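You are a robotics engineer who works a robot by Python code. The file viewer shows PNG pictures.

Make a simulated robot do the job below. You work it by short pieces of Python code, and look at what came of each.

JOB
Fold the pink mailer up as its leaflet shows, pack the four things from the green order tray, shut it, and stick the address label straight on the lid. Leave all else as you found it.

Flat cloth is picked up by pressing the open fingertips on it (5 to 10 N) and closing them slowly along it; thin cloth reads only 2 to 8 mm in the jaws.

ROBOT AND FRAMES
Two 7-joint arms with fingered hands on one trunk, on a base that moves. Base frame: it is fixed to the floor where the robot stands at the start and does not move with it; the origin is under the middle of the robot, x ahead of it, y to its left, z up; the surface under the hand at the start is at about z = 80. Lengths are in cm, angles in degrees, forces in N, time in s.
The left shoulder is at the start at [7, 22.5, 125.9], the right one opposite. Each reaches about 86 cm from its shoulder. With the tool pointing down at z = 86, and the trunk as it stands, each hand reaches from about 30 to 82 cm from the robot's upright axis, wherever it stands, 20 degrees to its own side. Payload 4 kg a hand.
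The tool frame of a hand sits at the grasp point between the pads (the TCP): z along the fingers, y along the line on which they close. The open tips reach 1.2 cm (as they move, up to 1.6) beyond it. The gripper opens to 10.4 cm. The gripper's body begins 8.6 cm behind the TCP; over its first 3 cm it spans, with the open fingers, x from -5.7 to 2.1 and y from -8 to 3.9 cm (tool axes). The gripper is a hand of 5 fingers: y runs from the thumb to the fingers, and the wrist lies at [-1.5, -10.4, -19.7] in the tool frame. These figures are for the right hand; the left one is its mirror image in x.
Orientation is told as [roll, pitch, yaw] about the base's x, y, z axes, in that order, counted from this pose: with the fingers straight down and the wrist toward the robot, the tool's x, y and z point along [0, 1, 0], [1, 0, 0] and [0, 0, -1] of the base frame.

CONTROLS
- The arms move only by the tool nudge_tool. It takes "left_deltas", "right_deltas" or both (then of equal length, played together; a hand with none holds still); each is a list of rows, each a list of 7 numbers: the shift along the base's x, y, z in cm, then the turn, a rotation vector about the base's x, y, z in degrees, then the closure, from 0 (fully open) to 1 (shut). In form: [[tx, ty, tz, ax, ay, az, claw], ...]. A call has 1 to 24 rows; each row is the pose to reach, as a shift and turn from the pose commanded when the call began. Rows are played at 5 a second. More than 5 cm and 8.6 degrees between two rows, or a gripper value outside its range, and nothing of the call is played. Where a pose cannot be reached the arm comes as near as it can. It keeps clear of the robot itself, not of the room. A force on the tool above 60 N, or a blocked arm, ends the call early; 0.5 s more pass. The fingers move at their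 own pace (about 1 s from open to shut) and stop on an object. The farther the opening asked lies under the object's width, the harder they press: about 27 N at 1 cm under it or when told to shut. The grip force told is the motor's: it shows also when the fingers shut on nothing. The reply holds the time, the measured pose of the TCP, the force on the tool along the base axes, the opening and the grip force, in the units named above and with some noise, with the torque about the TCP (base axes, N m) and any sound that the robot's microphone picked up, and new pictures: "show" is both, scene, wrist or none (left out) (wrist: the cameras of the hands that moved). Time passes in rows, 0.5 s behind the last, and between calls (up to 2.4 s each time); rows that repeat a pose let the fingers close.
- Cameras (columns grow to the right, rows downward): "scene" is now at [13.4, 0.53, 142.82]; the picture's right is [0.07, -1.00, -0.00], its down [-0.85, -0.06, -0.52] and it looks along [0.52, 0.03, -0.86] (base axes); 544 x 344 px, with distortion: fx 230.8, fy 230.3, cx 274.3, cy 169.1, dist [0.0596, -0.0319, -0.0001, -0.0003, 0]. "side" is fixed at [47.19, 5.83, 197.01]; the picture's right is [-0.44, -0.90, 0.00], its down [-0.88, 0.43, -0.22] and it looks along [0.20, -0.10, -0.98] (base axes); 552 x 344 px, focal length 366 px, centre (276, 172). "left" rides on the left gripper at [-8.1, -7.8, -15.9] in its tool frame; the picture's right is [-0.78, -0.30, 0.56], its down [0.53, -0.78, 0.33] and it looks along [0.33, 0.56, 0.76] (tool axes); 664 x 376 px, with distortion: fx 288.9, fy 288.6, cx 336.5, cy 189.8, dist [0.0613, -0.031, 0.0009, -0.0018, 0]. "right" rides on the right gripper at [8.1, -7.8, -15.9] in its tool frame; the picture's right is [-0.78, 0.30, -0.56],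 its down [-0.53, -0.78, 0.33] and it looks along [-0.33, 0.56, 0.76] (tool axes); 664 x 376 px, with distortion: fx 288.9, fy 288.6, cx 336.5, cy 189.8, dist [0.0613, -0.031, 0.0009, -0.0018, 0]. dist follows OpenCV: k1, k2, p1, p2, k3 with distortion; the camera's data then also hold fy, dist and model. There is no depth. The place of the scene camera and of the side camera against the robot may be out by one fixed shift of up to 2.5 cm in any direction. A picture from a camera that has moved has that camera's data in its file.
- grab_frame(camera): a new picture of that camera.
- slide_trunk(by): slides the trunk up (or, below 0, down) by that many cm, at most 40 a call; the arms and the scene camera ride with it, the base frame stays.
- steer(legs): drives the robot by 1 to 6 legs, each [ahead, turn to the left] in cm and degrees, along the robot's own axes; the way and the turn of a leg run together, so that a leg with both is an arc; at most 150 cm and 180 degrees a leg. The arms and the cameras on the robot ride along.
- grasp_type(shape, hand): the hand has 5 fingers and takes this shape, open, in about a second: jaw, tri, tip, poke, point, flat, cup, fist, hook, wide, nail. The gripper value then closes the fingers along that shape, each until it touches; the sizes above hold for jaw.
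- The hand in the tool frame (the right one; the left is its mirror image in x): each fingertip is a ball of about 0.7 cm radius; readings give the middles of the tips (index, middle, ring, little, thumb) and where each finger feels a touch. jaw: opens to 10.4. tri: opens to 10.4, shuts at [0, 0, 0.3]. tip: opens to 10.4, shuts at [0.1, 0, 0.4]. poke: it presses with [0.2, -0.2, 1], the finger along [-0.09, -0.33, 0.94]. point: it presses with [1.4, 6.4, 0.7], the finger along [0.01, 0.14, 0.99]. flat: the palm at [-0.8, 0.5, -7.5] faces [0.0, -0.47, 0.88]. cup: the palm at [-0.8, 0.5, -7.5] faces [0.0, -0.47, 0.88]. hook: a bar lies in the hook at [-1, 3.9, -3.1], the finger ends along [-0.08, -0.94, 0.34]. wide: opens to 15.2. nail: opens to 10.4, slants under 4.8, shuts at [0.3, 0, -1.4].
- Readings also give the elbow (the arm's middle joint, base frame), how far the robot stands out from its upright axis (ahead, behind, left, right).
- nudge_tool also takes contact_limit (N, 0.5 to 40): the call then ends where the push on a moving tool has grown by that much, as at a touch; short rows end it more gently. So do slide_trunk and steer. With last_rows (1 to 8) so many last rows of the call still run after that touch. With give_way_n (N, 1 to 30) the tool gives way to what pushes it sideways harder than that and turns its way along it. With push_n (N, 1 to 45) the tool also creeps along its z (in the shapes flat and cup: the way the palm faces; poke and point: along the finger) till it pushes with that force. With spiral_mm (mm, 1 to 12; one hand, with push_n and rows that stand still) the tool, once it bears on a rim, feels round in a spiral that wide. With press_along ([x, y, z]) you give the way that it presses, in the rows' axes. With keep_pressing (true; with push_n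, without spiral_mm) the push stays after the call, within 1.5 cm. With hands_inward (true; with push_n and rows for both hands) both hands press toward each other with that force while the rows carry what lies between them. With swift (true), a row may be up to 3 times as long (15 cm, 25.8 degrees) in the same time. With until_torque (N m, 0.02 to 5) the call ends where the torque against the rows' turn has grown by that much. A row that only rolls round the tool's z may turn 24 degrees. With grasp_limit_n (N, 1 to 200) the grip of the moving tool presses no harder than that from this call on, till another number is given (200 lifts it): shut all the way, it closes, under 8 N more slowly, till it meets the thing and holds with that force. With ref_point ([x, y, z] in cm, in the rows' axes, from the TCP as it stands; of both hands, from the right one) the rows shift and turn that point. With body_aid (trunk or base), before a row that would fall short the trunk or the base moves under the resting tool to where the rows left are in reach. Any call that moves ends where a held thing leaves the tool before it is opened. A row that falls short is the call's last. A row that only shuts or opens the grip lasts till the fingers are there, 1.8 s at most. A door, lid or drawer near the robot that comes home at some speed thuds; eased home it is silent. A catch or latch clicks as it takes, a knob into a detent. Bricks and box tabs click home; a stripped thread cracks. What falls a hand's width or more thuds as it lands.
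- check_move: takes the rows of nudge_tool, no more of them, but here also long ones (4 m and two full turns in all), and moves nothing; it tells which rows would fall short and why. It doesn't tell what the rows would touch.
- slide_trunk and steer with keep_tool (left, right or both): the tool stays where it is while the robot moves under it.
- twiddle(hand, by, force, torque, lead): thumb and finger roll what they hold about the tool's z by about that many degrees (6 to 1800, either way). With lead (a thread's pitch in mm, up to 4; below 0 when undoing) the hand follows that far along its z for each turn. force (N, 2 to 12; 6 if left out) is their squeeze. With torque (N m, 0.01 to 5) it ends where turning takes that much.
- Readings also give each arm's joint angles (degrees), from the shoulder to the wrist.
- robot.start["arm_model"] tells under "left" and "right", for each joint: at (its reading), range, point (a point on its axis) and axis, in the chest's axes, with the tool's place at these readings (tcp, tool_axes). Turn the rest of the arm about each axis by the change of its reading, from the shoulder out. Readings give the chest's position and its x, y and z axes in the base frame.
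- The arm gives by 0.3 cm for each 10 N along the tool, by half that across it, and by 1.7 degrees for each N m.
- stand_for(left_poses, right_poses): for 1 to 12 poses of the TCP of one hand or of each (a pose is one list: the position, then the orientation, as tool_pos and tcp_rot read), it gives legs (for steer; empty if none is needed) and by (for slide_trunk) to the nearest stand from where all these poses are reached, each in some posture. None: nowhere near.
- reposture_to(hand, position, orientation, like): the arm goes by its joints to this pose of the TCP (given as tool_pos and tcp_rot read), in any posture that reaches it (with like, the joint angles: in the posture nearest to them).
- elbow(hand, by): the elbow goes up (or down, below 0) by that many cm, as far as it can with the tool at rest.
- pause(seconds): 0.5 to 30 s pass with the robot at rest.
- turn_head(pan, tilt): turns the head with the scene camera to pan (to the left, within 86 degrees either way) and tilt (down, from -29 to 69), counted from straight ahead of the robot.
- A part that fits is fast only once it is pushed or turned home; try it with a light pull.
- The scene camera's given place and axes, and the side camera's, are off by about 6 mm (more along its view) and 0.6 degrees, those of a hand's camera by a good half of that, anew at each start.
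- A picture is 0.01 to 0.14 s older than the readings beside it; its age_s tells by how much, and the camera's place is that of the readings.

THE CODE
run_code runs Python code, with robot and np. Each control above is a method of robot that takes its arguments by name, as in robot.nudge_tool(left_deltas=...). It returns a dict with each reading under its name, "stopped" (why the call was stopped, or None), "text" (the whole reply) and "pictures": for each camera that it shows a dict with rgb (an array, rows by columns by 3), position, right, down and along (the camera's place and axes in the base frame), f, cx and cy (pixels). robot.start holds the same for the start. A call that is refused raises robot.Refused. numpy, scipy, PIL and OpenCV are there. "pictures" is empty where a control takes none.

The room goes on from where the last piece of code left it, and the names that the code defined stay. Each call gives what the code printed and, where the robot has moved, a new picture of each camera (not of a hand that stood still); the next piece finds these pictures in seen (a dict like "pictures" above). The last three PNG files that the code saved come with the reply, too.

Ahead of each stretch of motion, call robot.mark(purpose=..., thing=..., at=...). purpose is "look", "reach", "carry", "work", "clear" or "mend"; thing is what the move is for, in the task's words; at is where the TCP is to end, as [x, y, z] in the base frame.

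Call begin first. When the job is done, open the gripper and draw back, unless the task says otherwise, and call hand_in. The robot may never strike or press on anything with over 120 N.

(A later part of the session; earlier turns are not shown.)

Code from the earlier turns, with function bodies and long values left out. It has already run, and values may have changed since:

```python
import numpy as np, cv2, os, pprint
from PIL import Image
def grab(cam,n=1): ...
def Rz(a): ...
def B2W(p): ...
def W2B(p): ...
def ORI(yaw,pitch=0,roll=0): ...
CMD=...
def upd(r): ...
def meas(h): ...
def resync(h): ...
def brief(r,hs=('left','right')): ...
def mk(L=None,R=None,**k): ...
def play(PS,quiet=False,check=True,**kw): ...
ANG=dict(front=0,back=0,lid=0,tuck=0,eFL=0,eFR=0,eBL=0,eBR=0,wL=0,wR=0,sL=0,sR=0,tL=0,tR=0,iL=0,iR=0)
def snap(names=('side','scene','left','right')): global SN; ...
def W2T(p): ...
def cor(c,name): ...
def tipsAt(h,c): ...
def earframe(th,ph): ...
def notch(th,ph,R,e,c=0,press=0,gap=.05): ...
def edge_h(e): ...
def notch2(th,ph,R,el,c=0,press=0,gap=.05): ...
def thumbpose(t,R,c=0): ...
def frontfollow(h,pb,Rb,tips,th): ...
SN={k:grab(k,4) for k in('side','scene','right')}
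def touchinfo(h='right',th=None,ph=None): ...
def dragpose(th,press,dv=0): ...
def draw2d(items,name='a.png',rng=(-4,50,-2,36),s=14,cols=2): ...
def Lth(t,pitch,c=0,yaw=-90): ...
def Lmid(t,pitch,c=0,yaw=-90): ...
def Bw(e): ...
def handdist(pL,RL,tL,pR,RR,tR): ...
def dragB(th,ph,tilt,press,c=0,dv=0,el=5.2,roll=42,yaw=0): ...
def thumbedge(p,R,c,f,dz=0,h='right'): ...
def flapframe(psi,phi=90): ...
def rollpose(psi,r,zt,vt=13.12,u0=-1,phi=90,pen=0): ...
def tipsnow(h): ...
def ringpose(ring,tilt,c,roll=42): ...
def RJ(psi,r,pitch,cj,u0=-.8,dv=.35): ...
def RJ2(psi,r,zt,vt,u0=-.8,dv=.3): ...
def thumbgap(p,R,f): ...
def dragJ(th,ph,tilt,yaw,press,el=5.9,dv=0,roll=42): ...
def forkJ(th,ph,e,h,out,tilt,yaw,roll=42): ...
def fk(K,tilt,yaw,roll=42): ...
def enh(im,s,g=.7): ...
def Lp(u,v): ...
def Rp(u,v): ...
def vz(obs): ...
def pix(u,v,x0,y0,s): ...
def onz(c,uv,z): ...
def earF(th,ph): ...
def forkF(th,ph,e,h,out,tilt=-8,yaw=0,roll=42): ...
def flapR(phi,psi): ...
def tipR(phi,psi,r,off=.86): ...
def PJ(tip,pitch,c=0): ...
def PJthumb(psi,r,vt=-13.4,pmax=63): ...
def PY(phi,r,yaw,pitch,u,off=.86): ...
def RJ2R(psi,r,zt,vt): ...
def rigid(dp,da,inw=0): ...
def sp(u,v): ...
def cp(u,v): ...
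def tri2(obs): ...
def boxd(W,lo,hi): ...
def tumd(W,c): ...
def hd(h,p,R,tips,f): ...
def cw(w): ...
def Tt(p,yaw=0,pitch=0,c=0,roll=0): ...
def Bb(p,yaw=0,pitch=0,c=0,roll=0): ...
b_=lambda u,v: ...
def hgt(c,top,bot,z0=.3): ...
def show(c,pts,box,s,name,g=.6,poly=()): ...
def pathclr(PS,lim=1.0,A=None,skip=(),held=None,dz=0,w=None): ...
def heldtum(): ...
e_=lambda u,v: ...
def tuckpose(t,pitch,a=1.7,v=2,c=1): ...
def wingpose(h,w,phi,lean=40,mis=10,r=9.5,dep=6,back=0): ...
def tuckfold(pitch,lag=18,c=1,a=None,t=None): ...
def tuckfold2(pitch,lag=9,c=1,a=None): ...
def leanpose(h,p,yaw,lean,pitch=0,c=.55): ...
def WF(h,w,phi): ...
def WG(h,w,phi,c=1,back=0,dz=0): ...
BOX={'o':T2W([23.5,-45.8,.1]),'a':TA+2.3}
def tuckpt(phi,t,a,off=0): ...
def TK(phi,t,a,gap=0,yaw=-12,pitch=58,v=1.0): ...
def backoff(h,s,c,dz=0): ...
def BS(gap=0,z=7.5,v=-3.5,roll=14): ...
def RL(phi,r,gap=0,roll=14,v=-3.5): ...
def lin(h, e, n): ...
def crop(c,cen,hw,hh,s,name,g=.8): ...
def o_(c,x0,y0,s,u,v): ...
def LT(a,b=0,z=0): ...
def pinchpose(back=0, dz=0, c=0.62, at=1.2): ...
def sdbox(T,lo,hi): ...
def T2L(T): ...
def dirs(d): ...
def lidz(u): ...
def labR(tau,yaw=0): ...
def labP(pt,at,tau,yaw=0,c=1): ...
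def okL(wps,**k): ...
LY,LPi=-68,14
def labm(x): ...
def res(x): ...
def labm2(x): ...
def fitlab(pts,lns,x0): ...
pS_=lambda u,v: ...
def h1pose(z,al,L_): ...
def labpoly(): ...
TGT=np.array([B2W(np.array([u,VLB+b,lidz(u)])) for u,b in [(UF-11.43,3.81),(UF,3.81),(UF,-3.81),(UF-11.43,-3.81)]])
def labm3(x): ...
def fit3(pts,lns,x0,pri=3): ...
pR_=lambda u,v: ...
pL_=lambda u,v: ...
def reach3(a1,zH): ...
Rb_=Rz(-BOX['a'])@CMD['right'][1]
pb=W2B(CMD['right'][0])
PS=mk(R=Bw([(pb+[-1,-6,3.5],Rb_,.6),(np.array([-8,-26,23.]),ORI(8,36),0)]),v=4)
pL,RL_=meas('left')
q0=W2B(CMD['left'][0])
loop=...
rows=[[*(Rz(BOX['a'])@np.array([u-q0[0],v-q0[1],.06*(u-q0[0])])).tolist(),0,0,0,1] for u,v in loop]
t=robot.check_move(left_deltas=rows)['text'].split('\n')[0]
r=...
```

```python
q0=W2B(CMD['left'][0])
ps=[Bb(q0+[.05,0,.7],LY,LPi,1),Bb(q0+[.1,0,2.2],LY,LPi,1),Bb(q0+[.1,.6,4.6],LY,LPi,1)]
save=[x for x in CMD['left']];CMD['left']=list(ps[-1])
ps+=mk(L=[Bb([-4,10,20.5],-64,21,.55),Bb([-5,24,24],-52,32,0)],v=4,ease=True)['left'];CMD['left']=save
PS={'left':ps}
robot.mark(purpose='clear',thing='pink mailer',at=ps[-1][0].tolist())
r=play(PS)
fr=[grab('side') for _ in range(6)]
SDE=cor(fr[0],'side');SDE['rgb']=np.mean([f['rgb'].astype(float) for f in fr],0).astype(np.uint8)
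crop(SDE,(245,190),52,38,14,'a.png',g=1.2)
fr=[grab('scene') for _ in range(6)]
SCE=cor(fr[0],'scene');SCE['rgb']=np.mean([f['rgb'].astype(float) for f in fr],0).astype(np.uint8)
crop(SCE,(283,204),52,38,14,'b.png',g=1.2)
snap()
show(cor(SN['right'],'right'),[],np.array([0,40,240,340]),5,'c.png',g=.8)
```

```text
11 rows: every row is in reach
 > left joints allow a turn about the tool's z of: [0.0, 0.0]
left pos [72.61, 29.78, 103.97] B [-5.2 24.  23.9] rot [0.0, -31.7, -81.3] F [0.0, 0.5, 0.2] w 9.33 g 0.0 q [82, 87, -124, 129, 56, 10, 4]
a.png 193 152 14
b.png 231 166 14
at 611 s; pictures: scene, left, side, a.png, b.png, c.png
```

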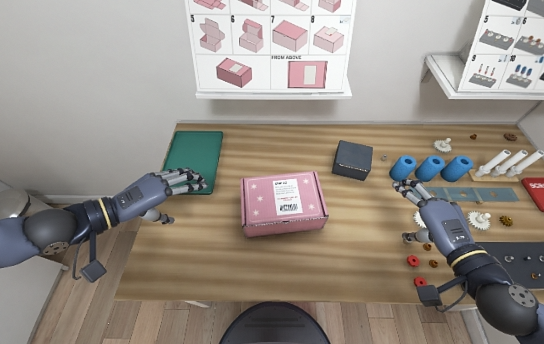

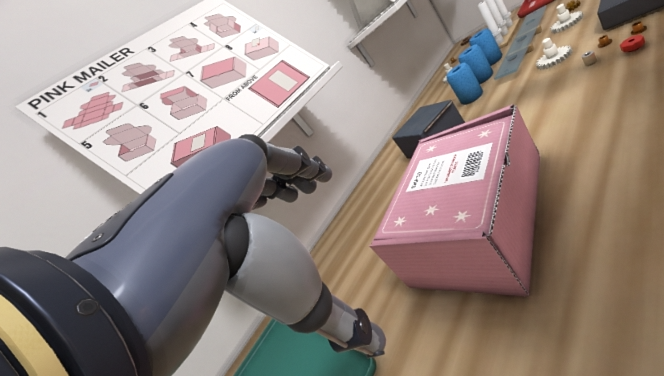

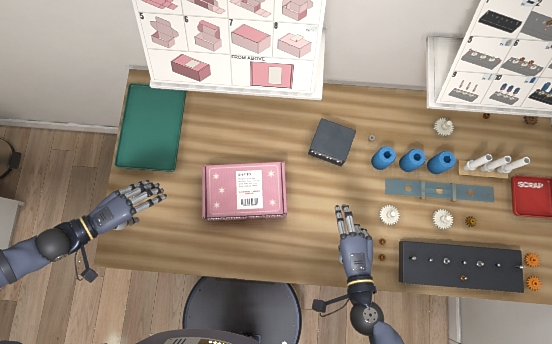

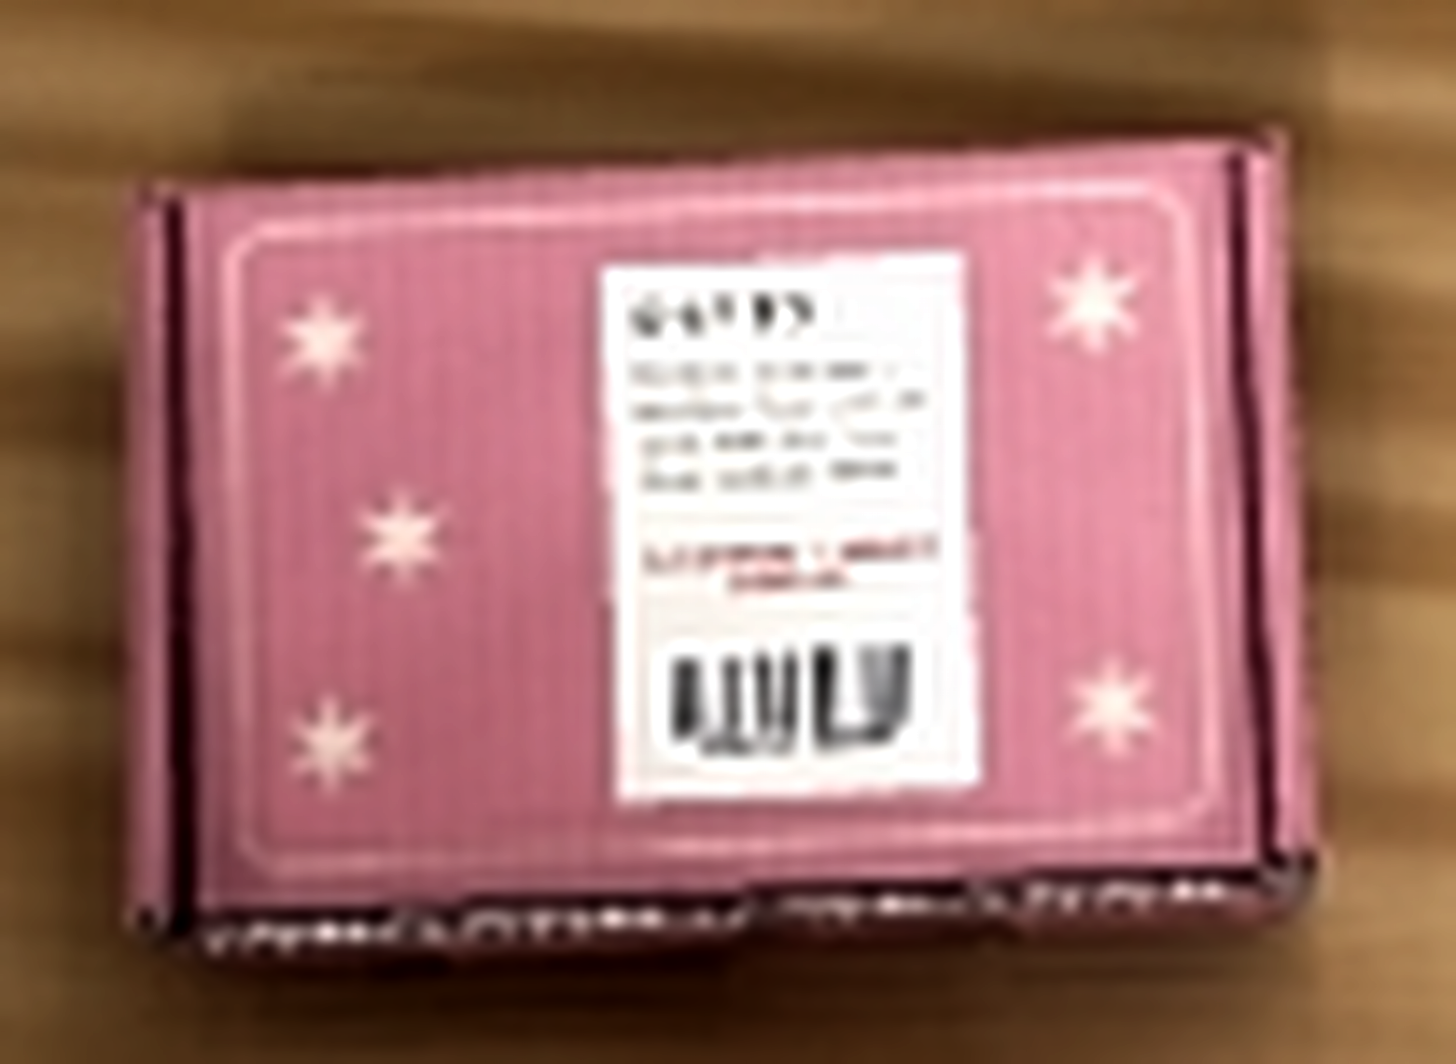

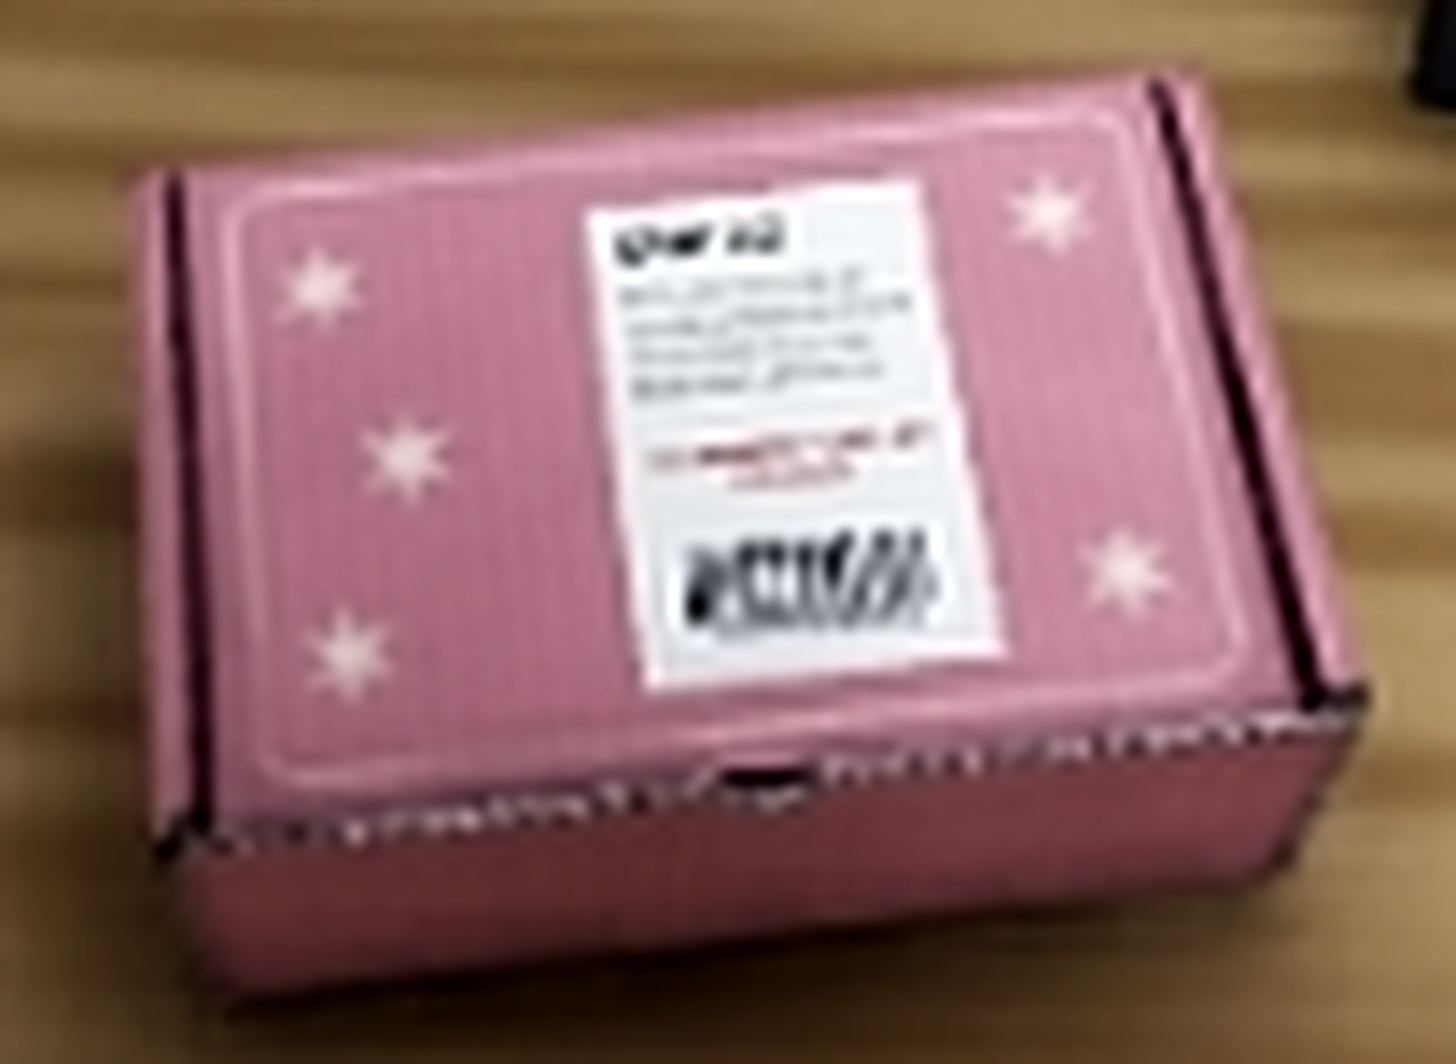

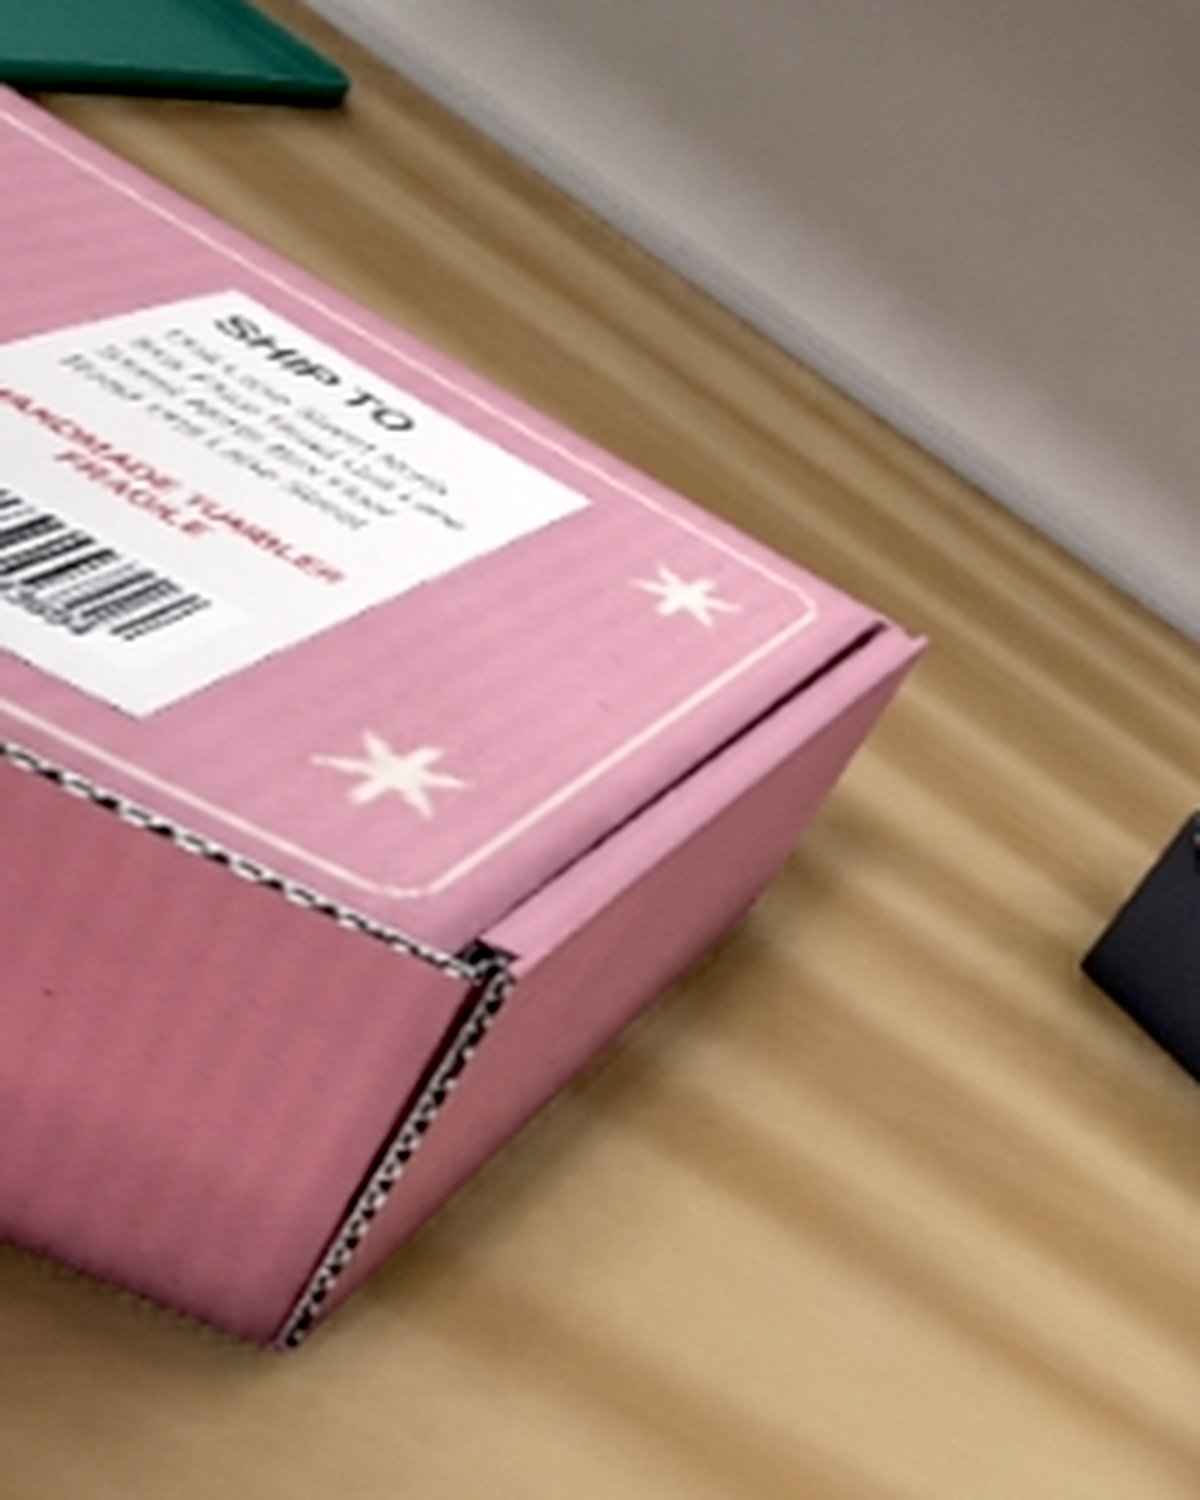

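```python
f=lambda u,v,z: W2T(onz(SDE,pix(u,v,193,152,14),z))
Lq=np.array([f(600,265,10.2),f(966,250,10.2),f(980,785,9.5),f(617,803,9.5)]);Sq=np.array([f(323,341,10.1),f(1094,305,10.1),f(1113,707,9.6),f(330,744,9.6)])
def yawq(Q):
    a=Q[0]-Q[3]+Q[1]-Q[2];b=Q[0]-Q[1]+Q[3]-Q[2];return np.degrees(np.arctan2(a[1],a[0])),np.degrees(np.arctan2(b[1],b[0]))-90
print('label',np.round(yawq(Lq),1),'lid',np.round(yawq(Sq),1),'offset',((Lq.mean(0)-Sq.mean(0))@Rz(yawq(Sq)[1])).round(2))
a=robot.start['pictures']['side']['rgb'];b=SDE['rgb']
Image.fromarray(cv2.resize(np.vstack([a[40:310,80:],b[40:310,80:]]),None,fx=3,fy=3,interpolation=cv2.INTER_CUBIC)).save('a.png')
c=cor(SN['left'],'left');crop(c,(460,200),105,105,6,'b.png',g=.85)
```

```text
label [6.8 7.1] lid [7.1 7.2] offset [-0.09 -1.6   0.  ]
b.png 355 95 6
at 611 s; pictures: a.png, b.png
```

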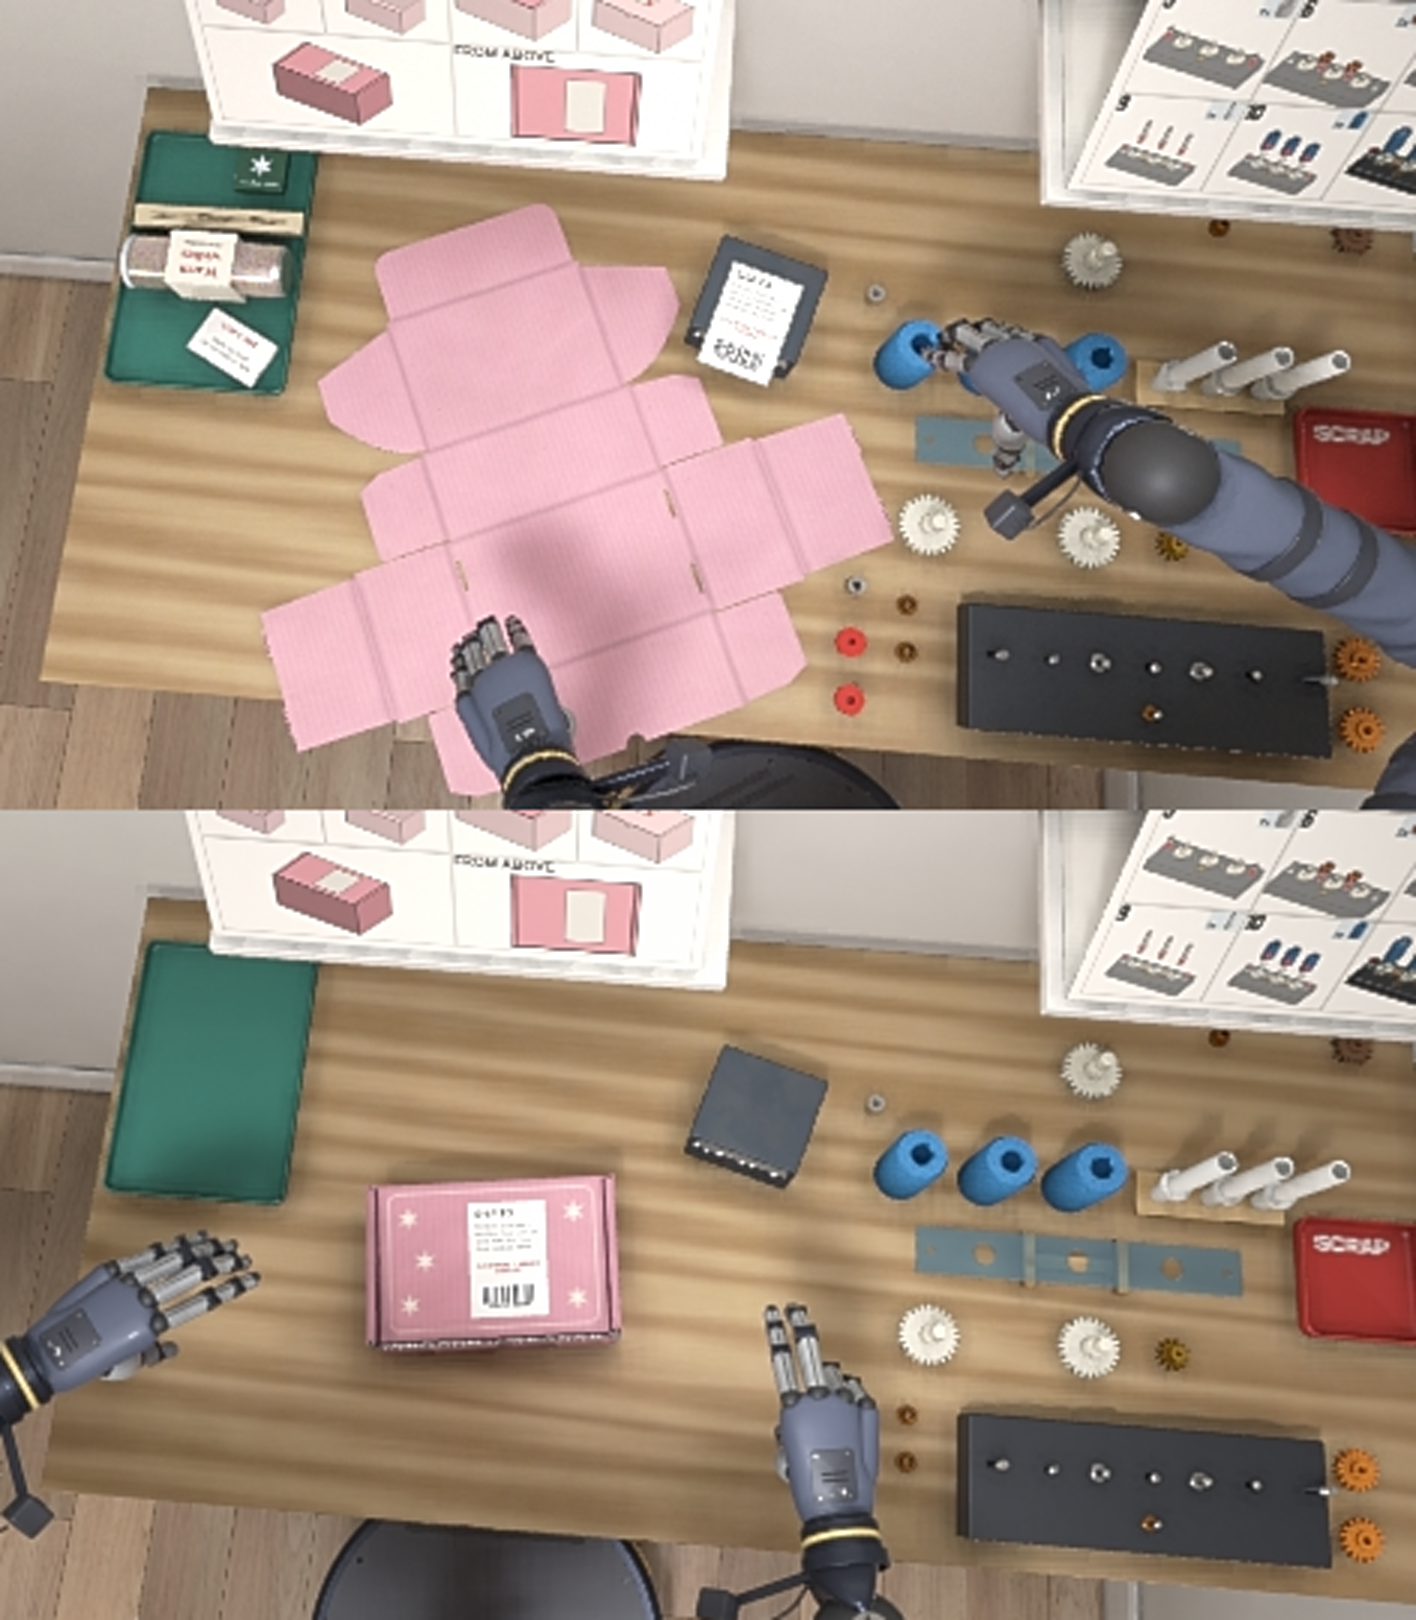

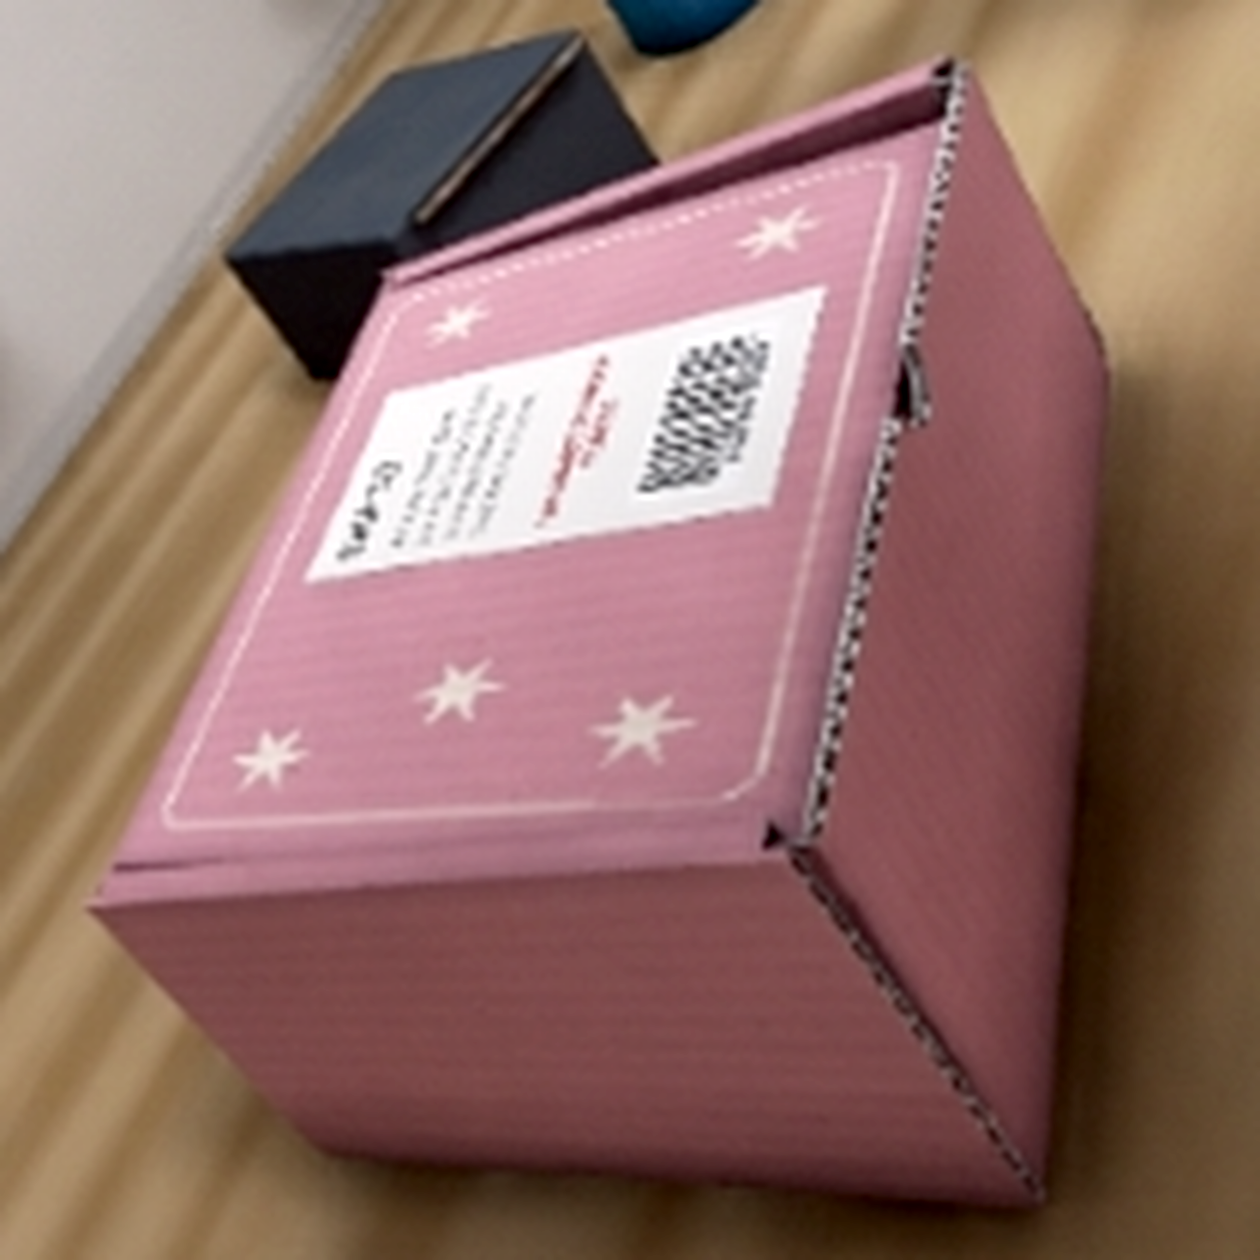

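Request:
hand_in()

```text
Handed in.
```

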